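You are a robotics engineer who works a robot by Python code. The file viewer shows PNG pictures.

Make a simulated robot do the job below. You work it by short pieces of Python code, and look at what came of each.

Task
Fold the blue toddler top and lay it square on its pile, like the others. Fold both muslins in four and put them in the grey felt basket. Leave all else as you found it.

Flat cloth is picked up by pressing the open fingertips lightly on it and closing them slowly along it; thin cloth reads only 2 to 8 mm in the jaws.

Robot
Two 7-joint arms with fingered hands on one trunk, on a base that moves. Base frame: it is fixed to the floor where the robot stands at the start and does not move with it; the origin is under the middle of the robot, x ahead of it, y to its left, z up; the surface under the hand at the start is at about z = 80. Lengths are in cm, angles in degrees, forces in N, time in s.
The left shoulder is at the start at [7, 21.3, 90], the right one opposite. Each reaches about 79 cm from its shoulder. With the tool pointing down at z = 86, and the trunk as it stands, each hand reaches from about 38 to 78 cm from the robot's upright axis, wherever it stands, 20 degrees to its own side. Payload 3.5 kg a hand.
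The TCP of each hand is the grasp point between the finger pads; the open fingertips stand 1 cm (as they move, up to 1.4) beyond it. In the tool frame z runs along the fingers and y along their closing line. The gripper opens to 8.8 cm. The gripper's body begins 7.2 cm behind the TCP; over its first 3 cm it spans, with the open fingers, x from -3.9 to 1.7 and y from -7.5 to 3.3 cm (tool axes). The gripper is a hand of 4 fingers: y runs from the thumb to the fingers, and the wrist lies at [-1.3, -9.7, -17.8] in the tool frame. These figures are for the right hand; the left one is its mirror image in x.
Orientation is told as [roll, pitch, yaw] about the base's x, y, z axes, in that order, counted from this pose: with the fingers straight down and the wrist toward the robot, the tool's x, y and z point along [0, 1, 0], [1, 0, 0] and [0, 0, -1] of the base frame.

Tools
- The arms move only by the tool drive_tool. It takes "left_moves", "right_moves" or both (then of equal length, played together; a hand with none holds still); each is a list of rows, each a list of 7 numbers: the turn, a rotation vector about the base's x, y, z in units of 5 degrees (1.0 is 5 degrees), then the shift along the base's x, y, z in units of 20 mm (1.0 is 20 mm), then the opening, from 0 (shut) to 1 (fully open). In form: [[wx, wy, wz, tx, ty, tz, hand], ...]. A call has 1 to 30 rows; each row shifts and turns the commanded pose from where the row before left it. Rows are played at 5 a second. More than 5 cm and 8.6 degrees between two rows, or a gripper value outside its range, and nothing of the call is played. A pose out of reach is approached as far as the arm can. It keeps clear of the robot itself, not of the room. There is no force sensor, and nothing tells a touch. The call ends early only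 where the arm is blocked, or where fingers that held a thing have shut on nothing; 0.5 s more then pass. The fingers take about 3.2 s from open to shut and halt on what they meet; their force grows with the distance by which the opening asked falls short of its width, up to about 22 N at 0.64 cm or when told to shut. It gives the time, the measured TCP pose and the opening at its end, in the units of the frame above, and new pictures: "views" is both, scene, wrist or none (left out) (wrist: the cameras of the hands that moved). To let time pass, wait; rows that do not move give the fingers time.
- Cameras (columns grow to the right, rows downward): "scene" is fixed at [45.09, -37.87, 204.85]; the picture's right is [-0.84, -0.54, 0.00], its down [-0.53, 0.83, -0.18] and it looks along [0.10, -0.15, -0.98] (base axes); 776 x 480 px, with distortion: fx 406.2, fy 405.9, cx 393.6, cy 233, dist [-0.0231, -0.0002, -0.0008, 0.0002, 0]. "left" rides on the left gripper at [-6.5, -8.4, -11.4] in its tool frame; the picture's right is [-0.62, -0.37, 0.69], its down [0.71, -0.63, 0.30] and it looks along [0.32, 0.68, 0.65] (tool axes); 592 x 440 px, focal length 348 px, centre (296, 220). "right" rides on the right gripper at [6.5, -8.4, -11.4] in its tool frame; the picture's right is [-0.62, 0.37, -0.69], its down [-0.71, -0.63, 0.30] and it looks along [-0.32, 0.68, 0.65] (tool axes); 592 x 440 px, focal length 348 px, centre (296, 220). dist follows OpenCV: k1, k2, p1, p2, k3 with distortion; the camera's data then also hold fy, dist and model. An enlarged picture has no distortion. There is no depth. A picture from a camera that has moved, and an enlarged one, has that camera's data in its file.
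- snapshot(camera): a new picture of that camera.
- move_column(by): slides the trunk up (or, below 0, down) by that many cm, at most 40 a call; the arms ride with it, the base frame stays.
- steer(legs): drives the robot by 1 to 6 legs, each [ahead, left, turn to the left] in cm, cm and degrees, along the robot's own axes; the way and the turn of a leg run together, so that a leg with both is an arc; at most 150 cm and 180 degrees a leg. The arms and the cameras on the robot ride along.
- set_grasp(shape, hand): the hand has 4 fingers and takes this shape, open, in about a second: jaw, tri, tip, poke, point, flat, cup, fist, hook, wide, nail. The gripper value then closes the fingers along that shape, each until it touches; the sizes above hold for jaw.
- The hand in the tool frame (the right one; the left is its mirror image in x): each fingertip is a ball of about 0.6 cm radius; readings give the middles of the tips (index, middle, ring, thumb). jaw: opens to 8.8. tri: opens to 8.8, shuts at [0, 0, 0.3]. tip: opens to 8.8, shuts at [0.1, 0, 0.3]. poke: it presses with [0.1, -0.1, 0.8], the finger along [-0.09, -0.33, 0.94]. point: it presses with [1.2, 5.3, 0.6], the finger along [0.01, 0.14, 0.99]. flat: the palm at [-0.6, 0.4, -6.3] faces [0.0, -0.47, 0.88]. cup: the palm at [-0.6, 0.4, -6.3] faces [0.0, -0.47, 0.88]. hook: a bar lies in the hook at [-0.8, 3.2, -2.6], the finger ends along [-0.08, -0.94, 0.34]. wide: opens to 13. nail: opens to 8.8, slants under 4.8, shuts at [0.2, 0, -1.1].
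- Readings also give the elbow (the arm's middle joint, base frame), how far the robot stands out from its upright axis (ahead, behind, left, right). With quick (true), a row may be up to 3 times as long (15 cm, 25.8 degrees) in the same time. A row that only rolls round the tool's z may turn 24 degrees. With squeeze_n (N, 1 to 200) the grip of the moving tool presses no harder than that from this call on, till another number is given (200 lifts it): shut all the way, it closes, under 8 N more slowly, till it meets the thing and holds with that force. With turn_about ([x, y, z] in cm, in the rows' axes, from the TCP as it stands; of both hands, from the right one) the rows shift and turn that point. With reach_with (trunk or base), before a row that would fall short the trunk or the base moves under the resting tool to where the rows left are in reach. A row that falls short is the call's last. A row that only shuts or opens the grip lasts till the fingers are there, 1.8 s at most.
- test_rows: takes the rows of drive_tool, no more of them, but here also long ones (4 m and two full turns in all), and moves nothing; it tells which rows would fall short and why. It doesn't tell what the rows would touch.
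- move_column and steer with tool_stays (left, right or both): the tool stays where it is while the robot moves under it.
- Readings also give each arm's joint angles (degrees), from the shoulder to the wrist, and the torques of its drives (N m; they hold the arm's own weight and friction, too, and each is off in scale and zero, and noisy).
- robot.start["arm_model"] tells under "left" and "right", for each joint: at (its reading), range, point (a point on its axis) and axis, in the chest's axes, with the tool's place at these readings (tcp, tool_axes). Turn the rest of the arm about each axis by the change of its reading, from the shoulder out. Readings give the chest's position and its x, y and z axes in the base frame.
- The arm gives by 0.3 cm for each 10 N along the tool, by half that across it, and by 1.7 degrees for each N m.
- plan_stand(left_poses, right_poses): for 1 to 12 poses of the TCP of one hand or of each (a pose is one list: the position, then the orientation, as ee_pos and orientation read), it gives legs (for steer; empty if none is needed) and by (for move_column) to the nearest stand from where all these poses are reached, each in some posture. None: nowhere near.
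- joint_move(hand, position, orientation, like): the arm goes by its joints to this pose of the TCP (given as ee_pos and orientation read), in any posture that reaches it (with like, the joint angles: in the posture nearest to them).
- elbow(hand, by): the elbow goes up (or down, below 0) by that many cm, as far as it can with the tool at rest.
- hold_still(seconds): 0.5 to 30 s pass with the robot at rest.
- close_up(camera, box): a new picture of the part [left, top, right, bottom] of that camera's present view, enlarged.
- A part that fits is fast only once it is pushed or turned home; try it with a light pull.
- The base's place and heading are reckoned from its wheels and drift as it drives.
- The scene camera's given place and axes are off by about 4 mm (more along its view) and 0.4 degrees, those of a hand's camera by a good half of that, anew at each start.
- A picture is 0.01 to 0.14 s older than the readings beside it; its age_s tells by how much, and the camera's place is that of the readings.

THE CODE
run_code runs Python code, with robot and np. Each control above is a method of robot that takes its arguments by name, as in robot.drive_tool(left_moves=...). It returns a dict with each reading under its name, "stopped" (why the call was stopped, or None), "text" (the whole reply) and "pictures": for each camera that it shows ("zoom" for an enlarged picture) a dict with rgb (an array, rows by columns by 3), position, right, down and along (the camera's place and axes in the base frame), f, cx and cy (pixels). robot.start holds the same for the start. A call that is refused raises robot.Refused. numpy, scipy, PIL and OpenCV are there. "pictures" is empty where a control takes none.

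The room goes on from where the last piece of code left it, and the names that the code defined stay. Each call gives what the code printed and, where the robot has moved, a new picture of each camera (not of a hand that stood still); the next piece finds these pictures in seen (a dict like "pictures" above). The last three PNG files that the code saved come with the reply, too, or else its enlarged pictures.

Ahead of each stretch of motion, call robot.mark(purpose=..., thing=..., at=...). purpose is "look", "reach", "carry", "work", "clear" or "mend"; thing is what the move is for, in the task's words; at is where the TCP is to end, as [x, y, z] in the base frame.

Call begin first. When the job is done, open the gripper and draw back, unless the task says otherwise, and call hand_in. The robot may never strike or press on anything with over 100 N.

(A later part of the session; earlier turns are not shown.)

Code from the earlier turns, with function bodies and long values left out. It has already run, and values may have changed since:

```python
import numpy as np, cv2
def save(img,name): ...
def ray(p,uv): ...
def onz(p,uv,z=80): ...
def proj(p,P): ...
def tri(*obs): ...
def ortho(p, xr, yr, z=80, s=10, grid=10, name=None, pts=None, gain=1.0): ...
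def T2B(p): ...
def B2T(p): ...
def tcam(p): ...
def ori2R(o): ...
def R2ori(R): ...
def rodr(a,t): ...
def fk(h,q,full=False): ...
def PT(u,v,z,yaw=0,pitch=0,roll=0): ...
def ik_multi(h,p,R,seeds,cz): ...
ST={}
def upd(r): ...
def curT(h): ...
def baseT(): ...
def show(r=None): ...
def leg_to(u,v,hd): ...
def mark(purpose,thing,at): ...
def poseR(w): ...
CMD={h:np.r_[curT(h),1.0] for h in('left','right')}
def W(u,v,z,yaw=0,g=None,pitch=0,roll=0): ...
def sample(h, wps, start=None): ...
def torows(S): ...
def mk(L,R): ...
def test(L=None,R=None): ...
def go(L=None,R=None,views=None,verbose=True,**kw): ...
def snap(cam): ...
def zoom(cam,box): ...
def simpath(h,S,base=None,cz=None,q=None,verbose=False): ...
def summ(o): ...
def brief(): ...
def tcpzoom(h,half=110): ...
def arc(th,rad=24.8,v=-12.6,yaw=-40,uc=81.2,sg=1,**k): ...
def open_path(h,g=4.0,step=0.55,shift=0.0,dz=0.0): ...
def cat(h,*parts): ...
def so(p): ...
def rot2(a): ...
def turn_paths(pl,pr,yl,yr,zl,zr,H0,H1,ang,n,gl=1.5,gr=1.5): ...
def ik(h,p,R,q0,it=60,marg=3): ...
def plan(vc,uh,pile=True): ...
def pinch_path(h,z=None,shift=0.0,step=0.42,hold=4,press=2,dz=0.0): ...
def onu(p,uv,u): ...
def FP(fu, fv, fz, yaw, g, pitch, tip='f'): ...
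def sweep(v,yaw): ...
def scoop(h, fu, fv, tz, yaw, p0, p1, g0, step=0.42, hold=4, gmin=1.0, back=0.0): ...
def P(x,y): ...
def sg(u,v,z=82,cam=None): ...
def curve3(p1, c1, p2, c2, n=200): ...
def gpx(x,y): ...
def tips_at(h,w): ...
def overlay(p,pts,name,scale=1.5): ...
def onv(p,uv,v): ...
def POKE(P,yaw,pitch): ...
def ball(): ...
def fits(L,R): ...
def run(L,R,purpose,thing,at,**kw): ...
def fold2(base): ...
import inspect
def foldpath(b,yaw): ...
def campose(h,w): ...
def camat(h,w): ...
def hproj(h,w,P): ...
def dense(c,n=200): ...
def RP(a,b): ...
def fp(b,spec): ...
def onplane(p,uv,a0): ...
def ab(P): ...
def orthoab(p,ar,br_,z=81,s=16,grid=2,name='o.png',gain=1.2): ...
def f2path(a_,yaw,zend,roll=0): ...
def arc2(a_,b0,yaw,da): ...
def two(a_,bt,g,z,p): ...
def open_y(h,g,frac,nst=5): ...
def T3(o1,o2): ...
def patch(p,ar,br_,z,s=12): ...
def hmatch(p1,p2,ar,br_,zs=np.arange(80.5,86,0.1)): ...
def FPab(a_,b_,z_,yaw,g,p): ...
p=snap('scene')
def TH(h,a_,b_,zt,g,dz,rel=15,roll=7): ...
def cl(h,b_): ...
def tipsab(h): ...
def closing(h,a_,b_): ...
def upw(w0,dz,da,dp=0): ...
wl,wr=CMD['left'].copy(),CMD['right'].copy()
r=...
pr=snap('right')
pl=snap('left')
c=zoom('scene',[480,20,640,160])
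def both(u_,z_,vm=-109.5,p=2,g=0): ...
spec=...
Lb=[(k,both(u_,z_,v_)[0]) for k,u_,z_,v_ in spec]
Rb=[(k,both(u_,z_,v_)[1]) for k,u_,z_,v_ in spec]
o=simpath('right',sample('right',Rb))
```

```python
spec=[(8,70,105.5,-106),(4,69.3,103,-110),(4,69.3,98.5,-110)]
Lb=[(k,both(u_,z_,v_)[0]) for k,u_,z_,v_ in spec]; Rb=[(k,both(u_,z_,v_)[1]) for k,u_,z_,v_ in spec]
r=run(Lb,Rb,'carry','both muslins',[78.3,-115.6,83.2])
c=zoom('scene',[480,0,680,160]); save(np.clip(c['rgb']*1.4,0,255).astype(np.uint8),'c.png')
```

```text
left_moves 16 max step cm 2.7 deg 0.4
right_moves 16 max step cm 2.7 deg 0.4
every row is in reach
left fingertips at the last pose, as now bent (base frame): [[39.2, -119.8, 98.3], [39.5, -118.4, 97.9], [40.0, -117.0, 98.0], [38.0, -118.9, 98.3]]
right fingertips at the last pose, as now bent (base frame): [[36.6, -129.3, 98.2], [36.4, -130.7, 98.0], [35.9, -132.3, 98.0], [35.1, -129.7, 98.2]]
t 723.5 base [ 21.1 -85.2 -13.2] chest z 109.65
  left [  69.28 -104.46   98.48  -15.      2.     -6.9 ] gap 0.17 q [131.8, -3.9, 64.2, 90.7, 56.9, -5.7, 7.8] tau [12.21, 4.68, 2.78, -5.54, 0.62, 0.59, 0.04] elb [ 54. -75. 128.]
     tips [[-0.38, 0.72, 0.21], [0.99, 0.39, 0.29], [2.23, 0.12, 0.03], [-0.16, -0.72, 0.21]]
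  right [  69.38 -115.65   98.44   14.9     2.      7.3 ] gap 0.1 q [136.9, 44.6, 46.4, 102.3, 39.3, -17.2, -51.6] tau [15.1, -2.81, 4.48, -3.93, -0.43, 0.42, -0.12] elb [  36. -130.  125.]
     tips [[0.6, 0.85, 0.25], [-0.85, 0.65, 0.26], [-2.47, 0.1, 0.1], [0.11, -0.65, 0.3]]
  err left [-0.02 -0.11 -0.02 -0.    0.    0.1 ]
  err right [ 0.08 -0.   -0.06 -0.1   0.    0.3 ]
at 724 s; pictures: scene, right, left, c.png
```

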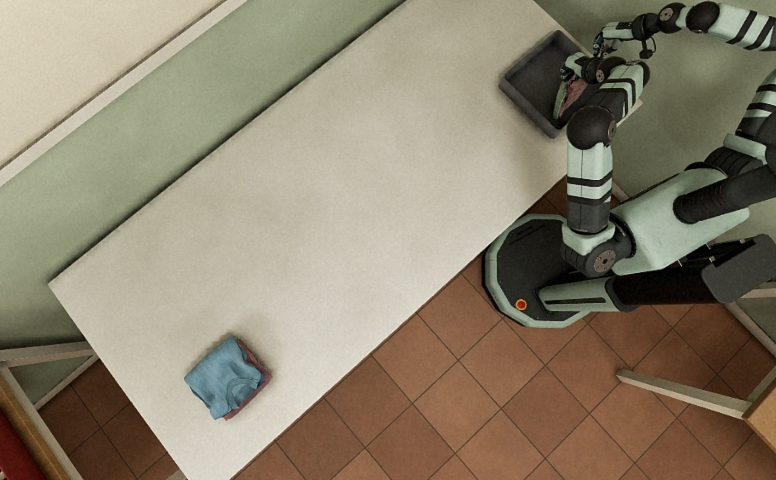

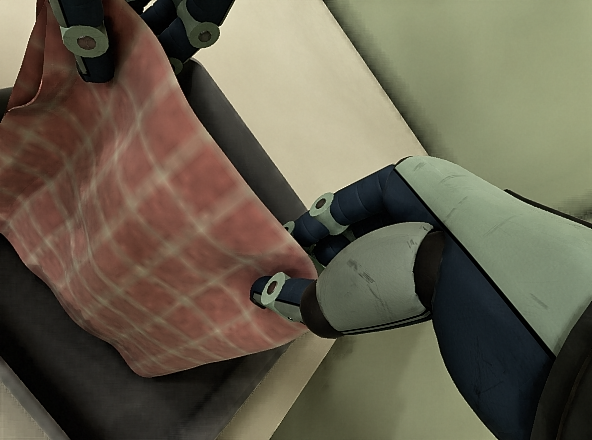

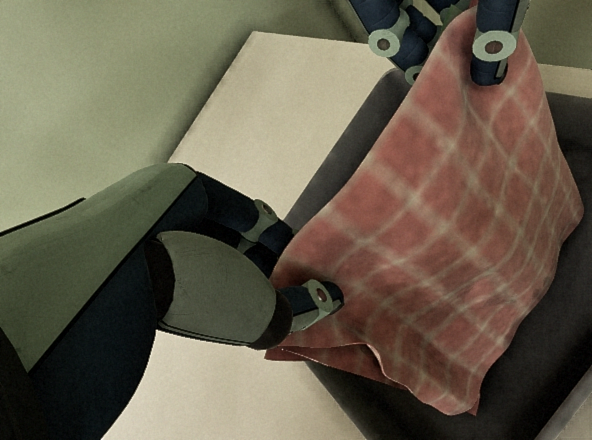

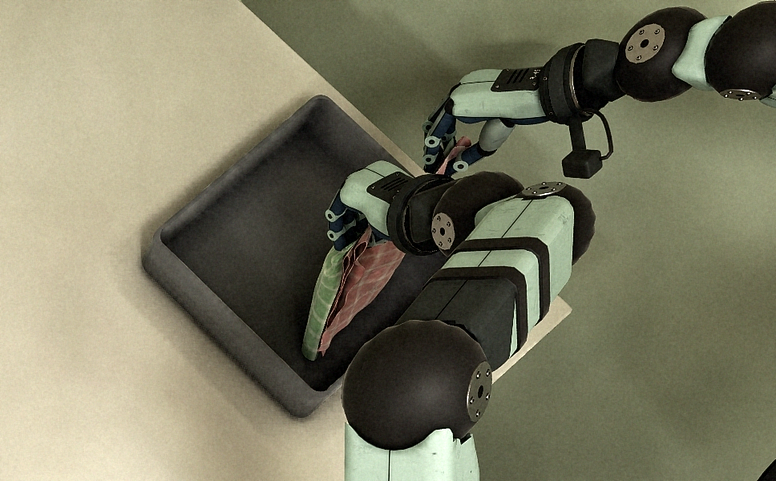

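```python
spec=[(3,70.4,96.3,2),(3,73.2,93,0),(3,76.2,88.8,-2),(3,78,85.3,-3),(3,78.5,83.0,-3)]
Lb=[(k,both(u_,z_,-110,p_)[0]) for k,u_,z_,p_ in spec]; Rb=[(k,both(u_,z_,-110,p_)[1]) for k,u_,z_,p_ in spec]
r=run(Lb,Rb,'carry','both muslins',[78.5,-115.6,83])
c=zoom('scene',[485,15,645,145]); save(np.clip(c['rgb']*1.4,0,255).astype(np.uint8),'c.png')
```

```text
left_moves 15 max step cm 1.8 deg 0.8
right_moves 15 max step cm 1.8 deg 0.8
every row is in reach
left fingertips at the last pose, as now bent (base frame): [[48.1, -122.3, 82.8], [48.4, -120.9, 82.4], [48.9, -119.6, 82.6], [46.9, -121.4, 82.7]]
right fingertips at the last pose, as now bent (base frame): [[45.5, -131.7, 82.8], [45.3, -133.2, 82.6], [44.7, -134.7, 82.6], [44.0, -132.2, 82.6]]
t 731.5 base [ 21.1 -85.2 -13.2] chest z 109.72
  left [  78.5  -104.48   83.15  -15.1    -3.1    -7.2 ] gap 0.17 q [108.6, -7.5, 48.7, 74.3, 40.8, 10.7, -3.2] tau [12.94, 2.81, 1.76, -3.83, 0.71, 0.15, -0.04] elb [ 59. -78. 117.]
     tips [[-0.37, 0.95, 0.35], [0.98, 0.35, 0.43], [2.4, 0.11, 0.14], [-0.16, -0.72, 0.21]]
  right [  78.55 -115.65   83.22   15.1    -3.      7.  ] gap 0.12 q [107.4, 33.9, 45.9, 80.1, 17.8, -8.9, -59.2] tau [15.42, -0.1, 2.71, -2.47, 0.3, 0.35, -0.17] elb [  45. -127.  116.]
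     tips [[0.6, 0.85, 0.25], [-0.9, 0.69, 0.42], [-2.47, 0.1, 0.1], [0.14, -0.69, 0.25]]
  err left [-0.   -0.13  0.15 -0.1  -0.1  -0.2 ]
  err right [0.05 0.   0.22 0.1  0.   0.  ]
at 732 s; pictures: scene, right, left, c.png
```

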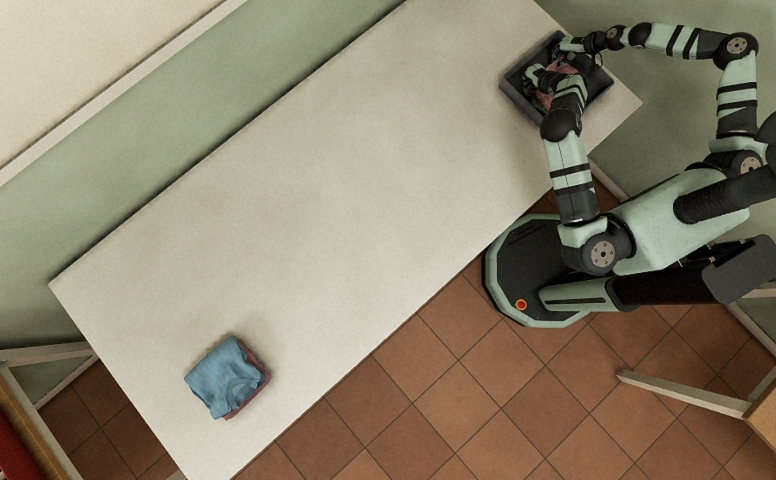

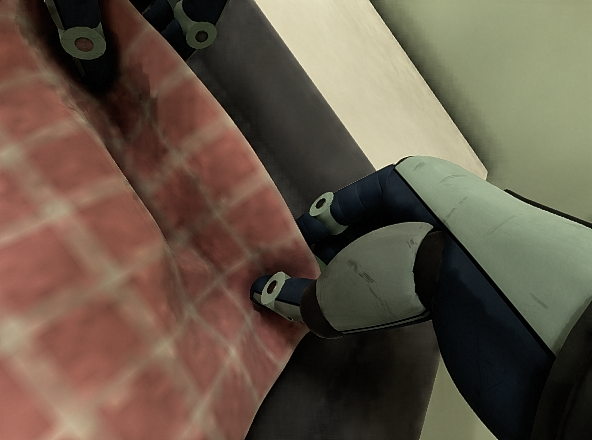

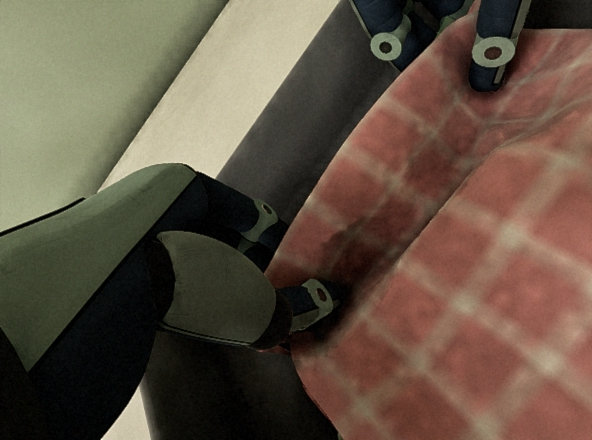

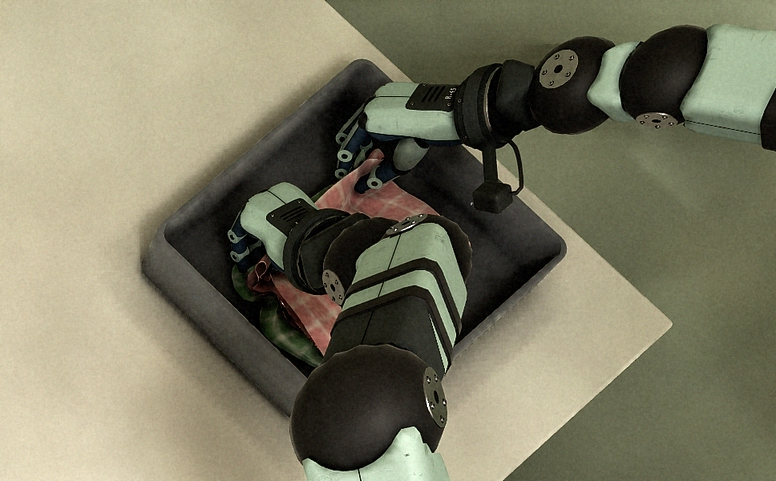

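```python
def rel(h,i):
    def after():
        w=CMD[h].copy(); w1=w.copy(); w1[2]+=2.8; w1[0]+=0.3; w2=w1.copy(); w2[0]+=2.5; w2[2]+=2.2
        w3=w2.copy(); w3[2]=99; w3[0]-=1; w3[1]+=(6 if h=='left' else -2); w3[6]=4.5/8.8
        return sample(h,[(3,w1),(3,w2),(6,w3)])
    return cat(h,[(3,both(79.3,83.6,-110,-3)[i])],lambda: open_y(h,3.2,0.85),after)
Lr,Rr=rel('left',0),rel('right',1)
print(np.round(Lr[[3,10,13,16,-1]],1))
r=run(Lr,Rr,'clear','both muslins',Rr[-1][:3])
c=zoom('scene',[485,15,645,145]); save(np.clip(c['rgb']*1.4,0,255).astype(np.uint8),'c.png')
```

```text
[[  79.3 -104.4   83.6  -15.    -3.    -7.     0. ]
 [  80.6 -104.7   83.7  -15.    -3.    -7.     0.4]
 [  80.9 -104.7   86.5  -15.    -3.    -7.     0.4]
 [  83.4 -104.7   88.7  -15.    -3.    -7.     0.4]
 [  82.4  -98.7   99.   -15.    -3.    -7.     0.5]]
left_moves 22 max step cm 2.8 deg 0.0
right_moves 22 max step cm 2.4 deg 0.0
every row is in reach
left fingertips at the last pose, as now bent (base frame): [[53.5, -118.0, 98.7], [53.7, -116.5, 98.4], [54.2, -115.2, 98.6], [52.2, -117.0, 98.7]]
right fingertips at the last pose, as now bent (base frame): [[48.8, -134.4, 98.8], [48.7, -135.8, 98.5], [48.1, -137.4, 98.6], [47.3, -134.9, 98.7]]
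t 737.1 base [ 21.1 -85.2 -13.2] chest z 109.72
  left [ 82.44 -98.63  98.93 -15.2   -3.    -7.1 ] gap 4.45 q [127.5, 3.7, 51.2, 77.8, 44.1, -6.5, -9.9] tau [14.81, 3.2, 3.37, -5.59, -0.13, 0.75, 0.1] elb [ 57. -72. 126.]
     tips [[-0.49, 2.87, 0.3], [0.86, 2.78, 0.24], [2.32, 2.94, -0.01], [0.09, -2.88, 0.19]]
  right [  82.49 -117.09   98.98   15.2    -2.8     6.9 ] gap 4.38 q [121.4, 26.9, 47.2, 65.0, 29.5, -29.7, -57.1] tau [21.07, -1.26, 4.2, -3.56, -0.8, 0.24, 0.02] elb [  45. -124.  122.]
     tips [[0.54, 2.88, 0.36], [-0.93, 2.81, 0.36], [-2.31, 2.82, 0.19], [0.05, -2.87, 0.14]]
  err left [ 0.03  0.07 -0.07 -0.2   0.   -0.1 ]
  err right [ 0.07  0.21 -0.02  0.2   0.2  -0.1 ]
at 737 s; pictures: scene, right, left, c.png
```

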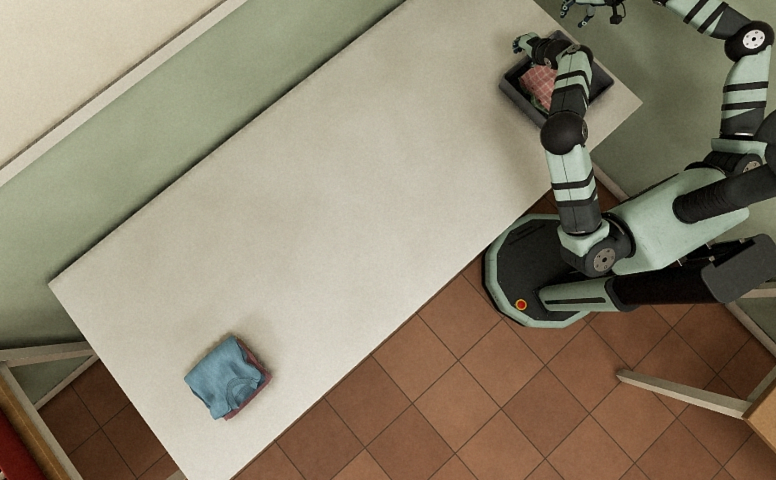

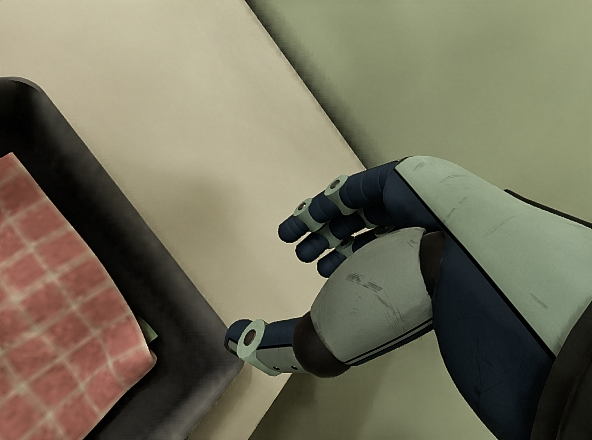

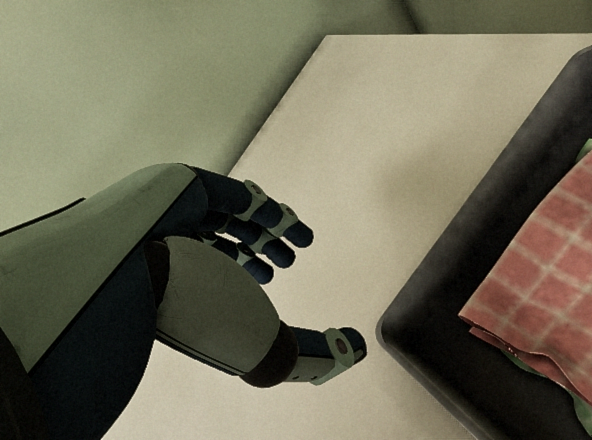

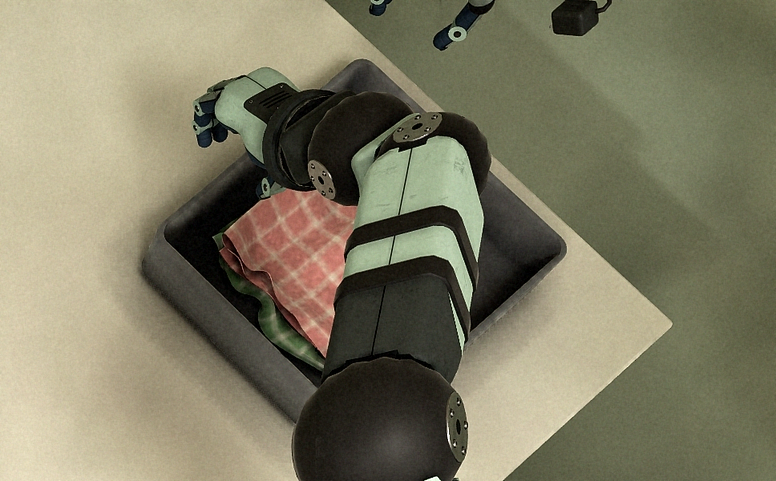

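```python
r=run([(16,W(64,-66,99,-25,4.5,0,0))],[(16,W(64,-114,104,22,4.5,3,0))],'clear','both muslins',[64,-114,104])
c=zoom('scene',[490,20,625,145]); save(np.clip(c['rgb']*1.5,0,255).astype(np.uint8),'c.png')
pr=snap('right'); ortho(so(c),(55,92),(-130,-90),z=83,s=17,grid=2,name='o.png',gain=1.6)
```

```text
left_moves 16 max step cm 3.5 deg 1.2
right_moves 16 max step cm 1.8 deg 1.1
every row is in reach
left fingertips at the last pose, as now bent (base frame): [[45.8, -82.9, 98.6], [46.7, -81.8, 98.6], [47.7, -80.8, 98.9], [41.8, -78.8, 98.7]]
right fingertips at the last pose, as now bent (base frame): [[33.8, -126.0, 103.5], [34.0, -127.4, 103.4], [34.3, -128.8, 103.7], [28.2, -127.2, 103.9]]
t 741.3 base [ 21.1 -85.2 -13.2] chest z 109.72
  left [ 64.   -65.87  98.94 -24.7   -0.2   -0.3 ] gap 4.45 q [159.5, 80.2, 55.1, 142.7, 77.8, -4.8, -38.1] tau [4.82, -6.85, 4.05, -4.12, -0.36, 0.59, 0.11] elb [ 43. -39. 116.]
     tips [[-0.49, 2.87, 0.3], [0.86, 2.78, 0.24], [2.32, 2.94, -0.01], [0.09, -2.88, 0.19]]
  right [  64.12 -113.81  103.94   21.9     3.2     0.  ] gap 4.38 q [150.2, 45.6, 47.3, 112.3, 47.1, -20.9, -53.5] tau [13.29, -2.9, 4.47, -3.63, -0.55, 0.18, -0.04] elb [  31. -129.  128.]
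     tips [[0.54, 2.88, 0.36], [-0.93, 2.81, 0.36], [-2.31, 2.82, 0.19], [0.05, -2.87, 0.14]]
  err left [ 0.    0.13 -0.06  0.3  -0.2  -0.3 ]
  err right [ 0.12  0.19 -0.06 -0.1   0.2   0.  ]
at 741 s; pictures: scene, right, left, c.png, o.png
```

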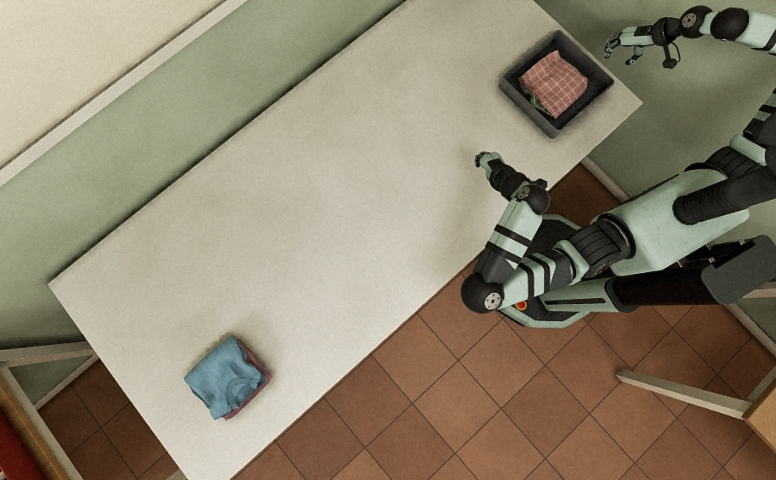

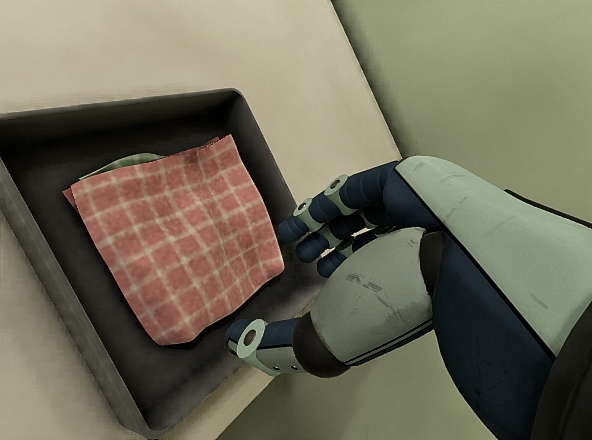

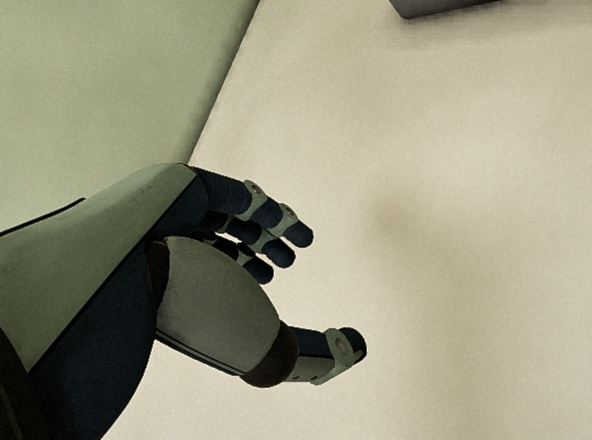

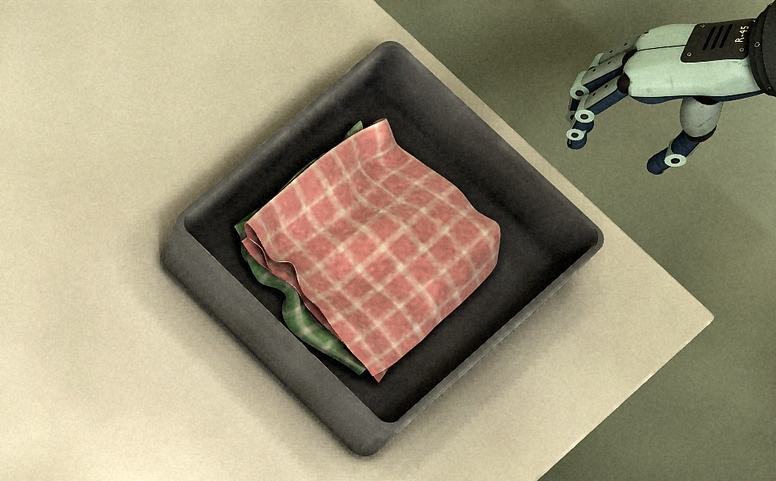

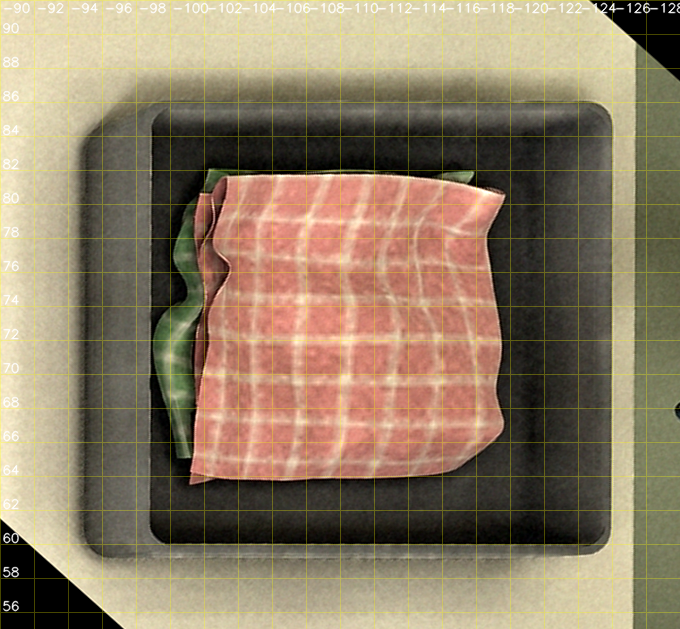

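```python
a=zoom('right',[40,110,320,370]); save(np.clip(a['rgb']*1.6,0,255).astype(np.uint8),'a.png')
c=zoom('scene',[165,320,295,430]); save(np.clip(c['rgb']*1.2,0,255).astype(np.uint8),'c.png')
p=snap('scene'); p0=robot.start['pictures']['scene']
save(np.vstack([p0['rgb'],p['rgb']]),'s.png')
```

```text
at 741 s; pictures: a.png, c.png, s.png
```

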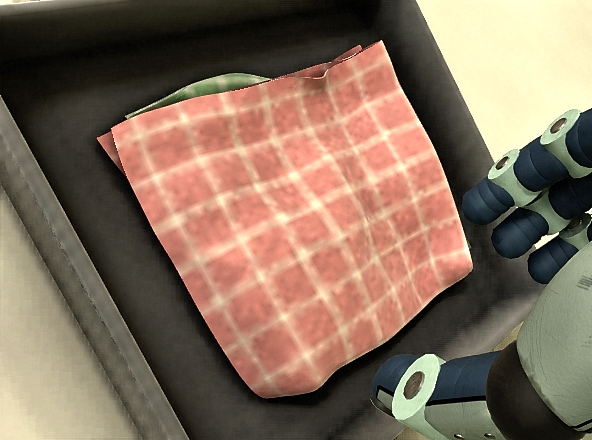

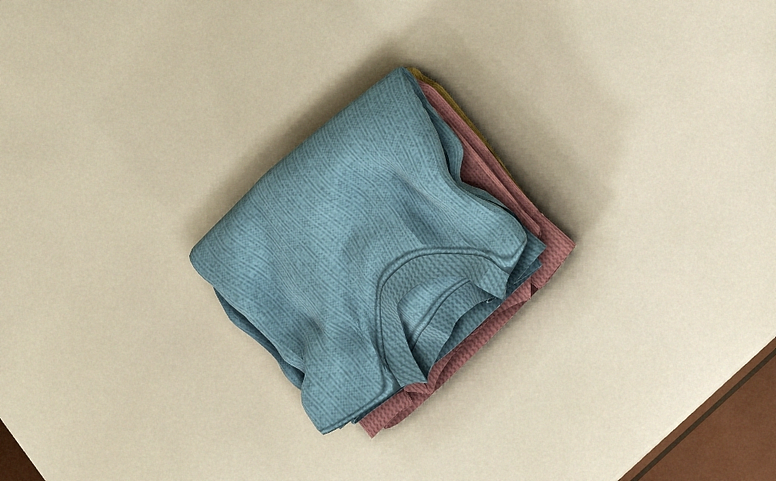

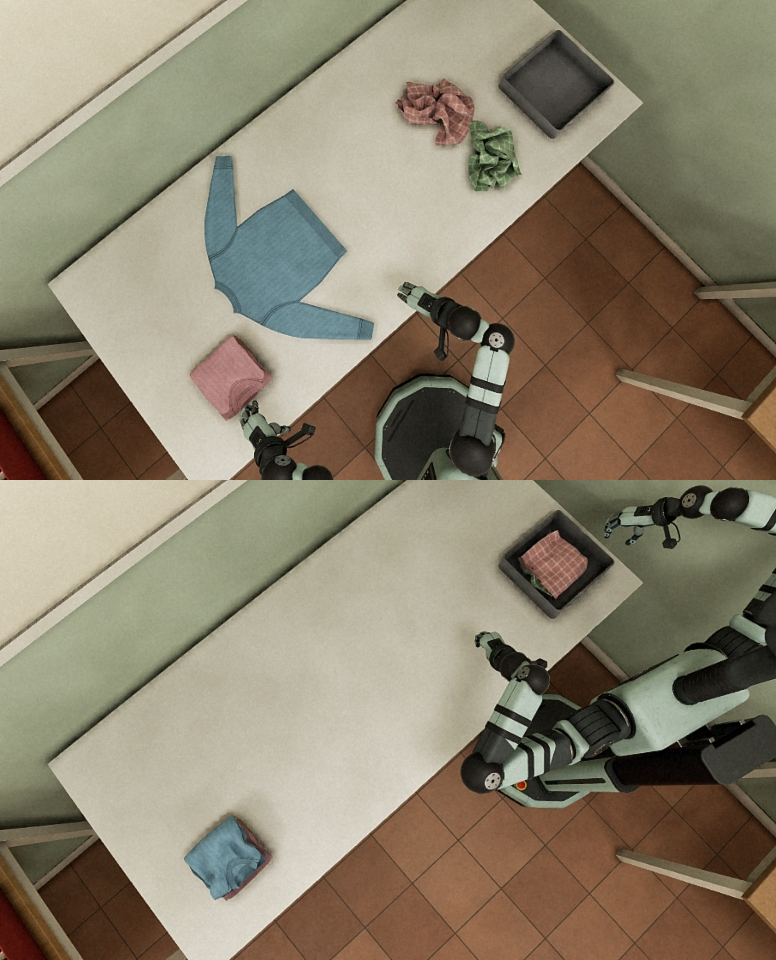

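Request:
hand_in()

```text
Handed in.
```

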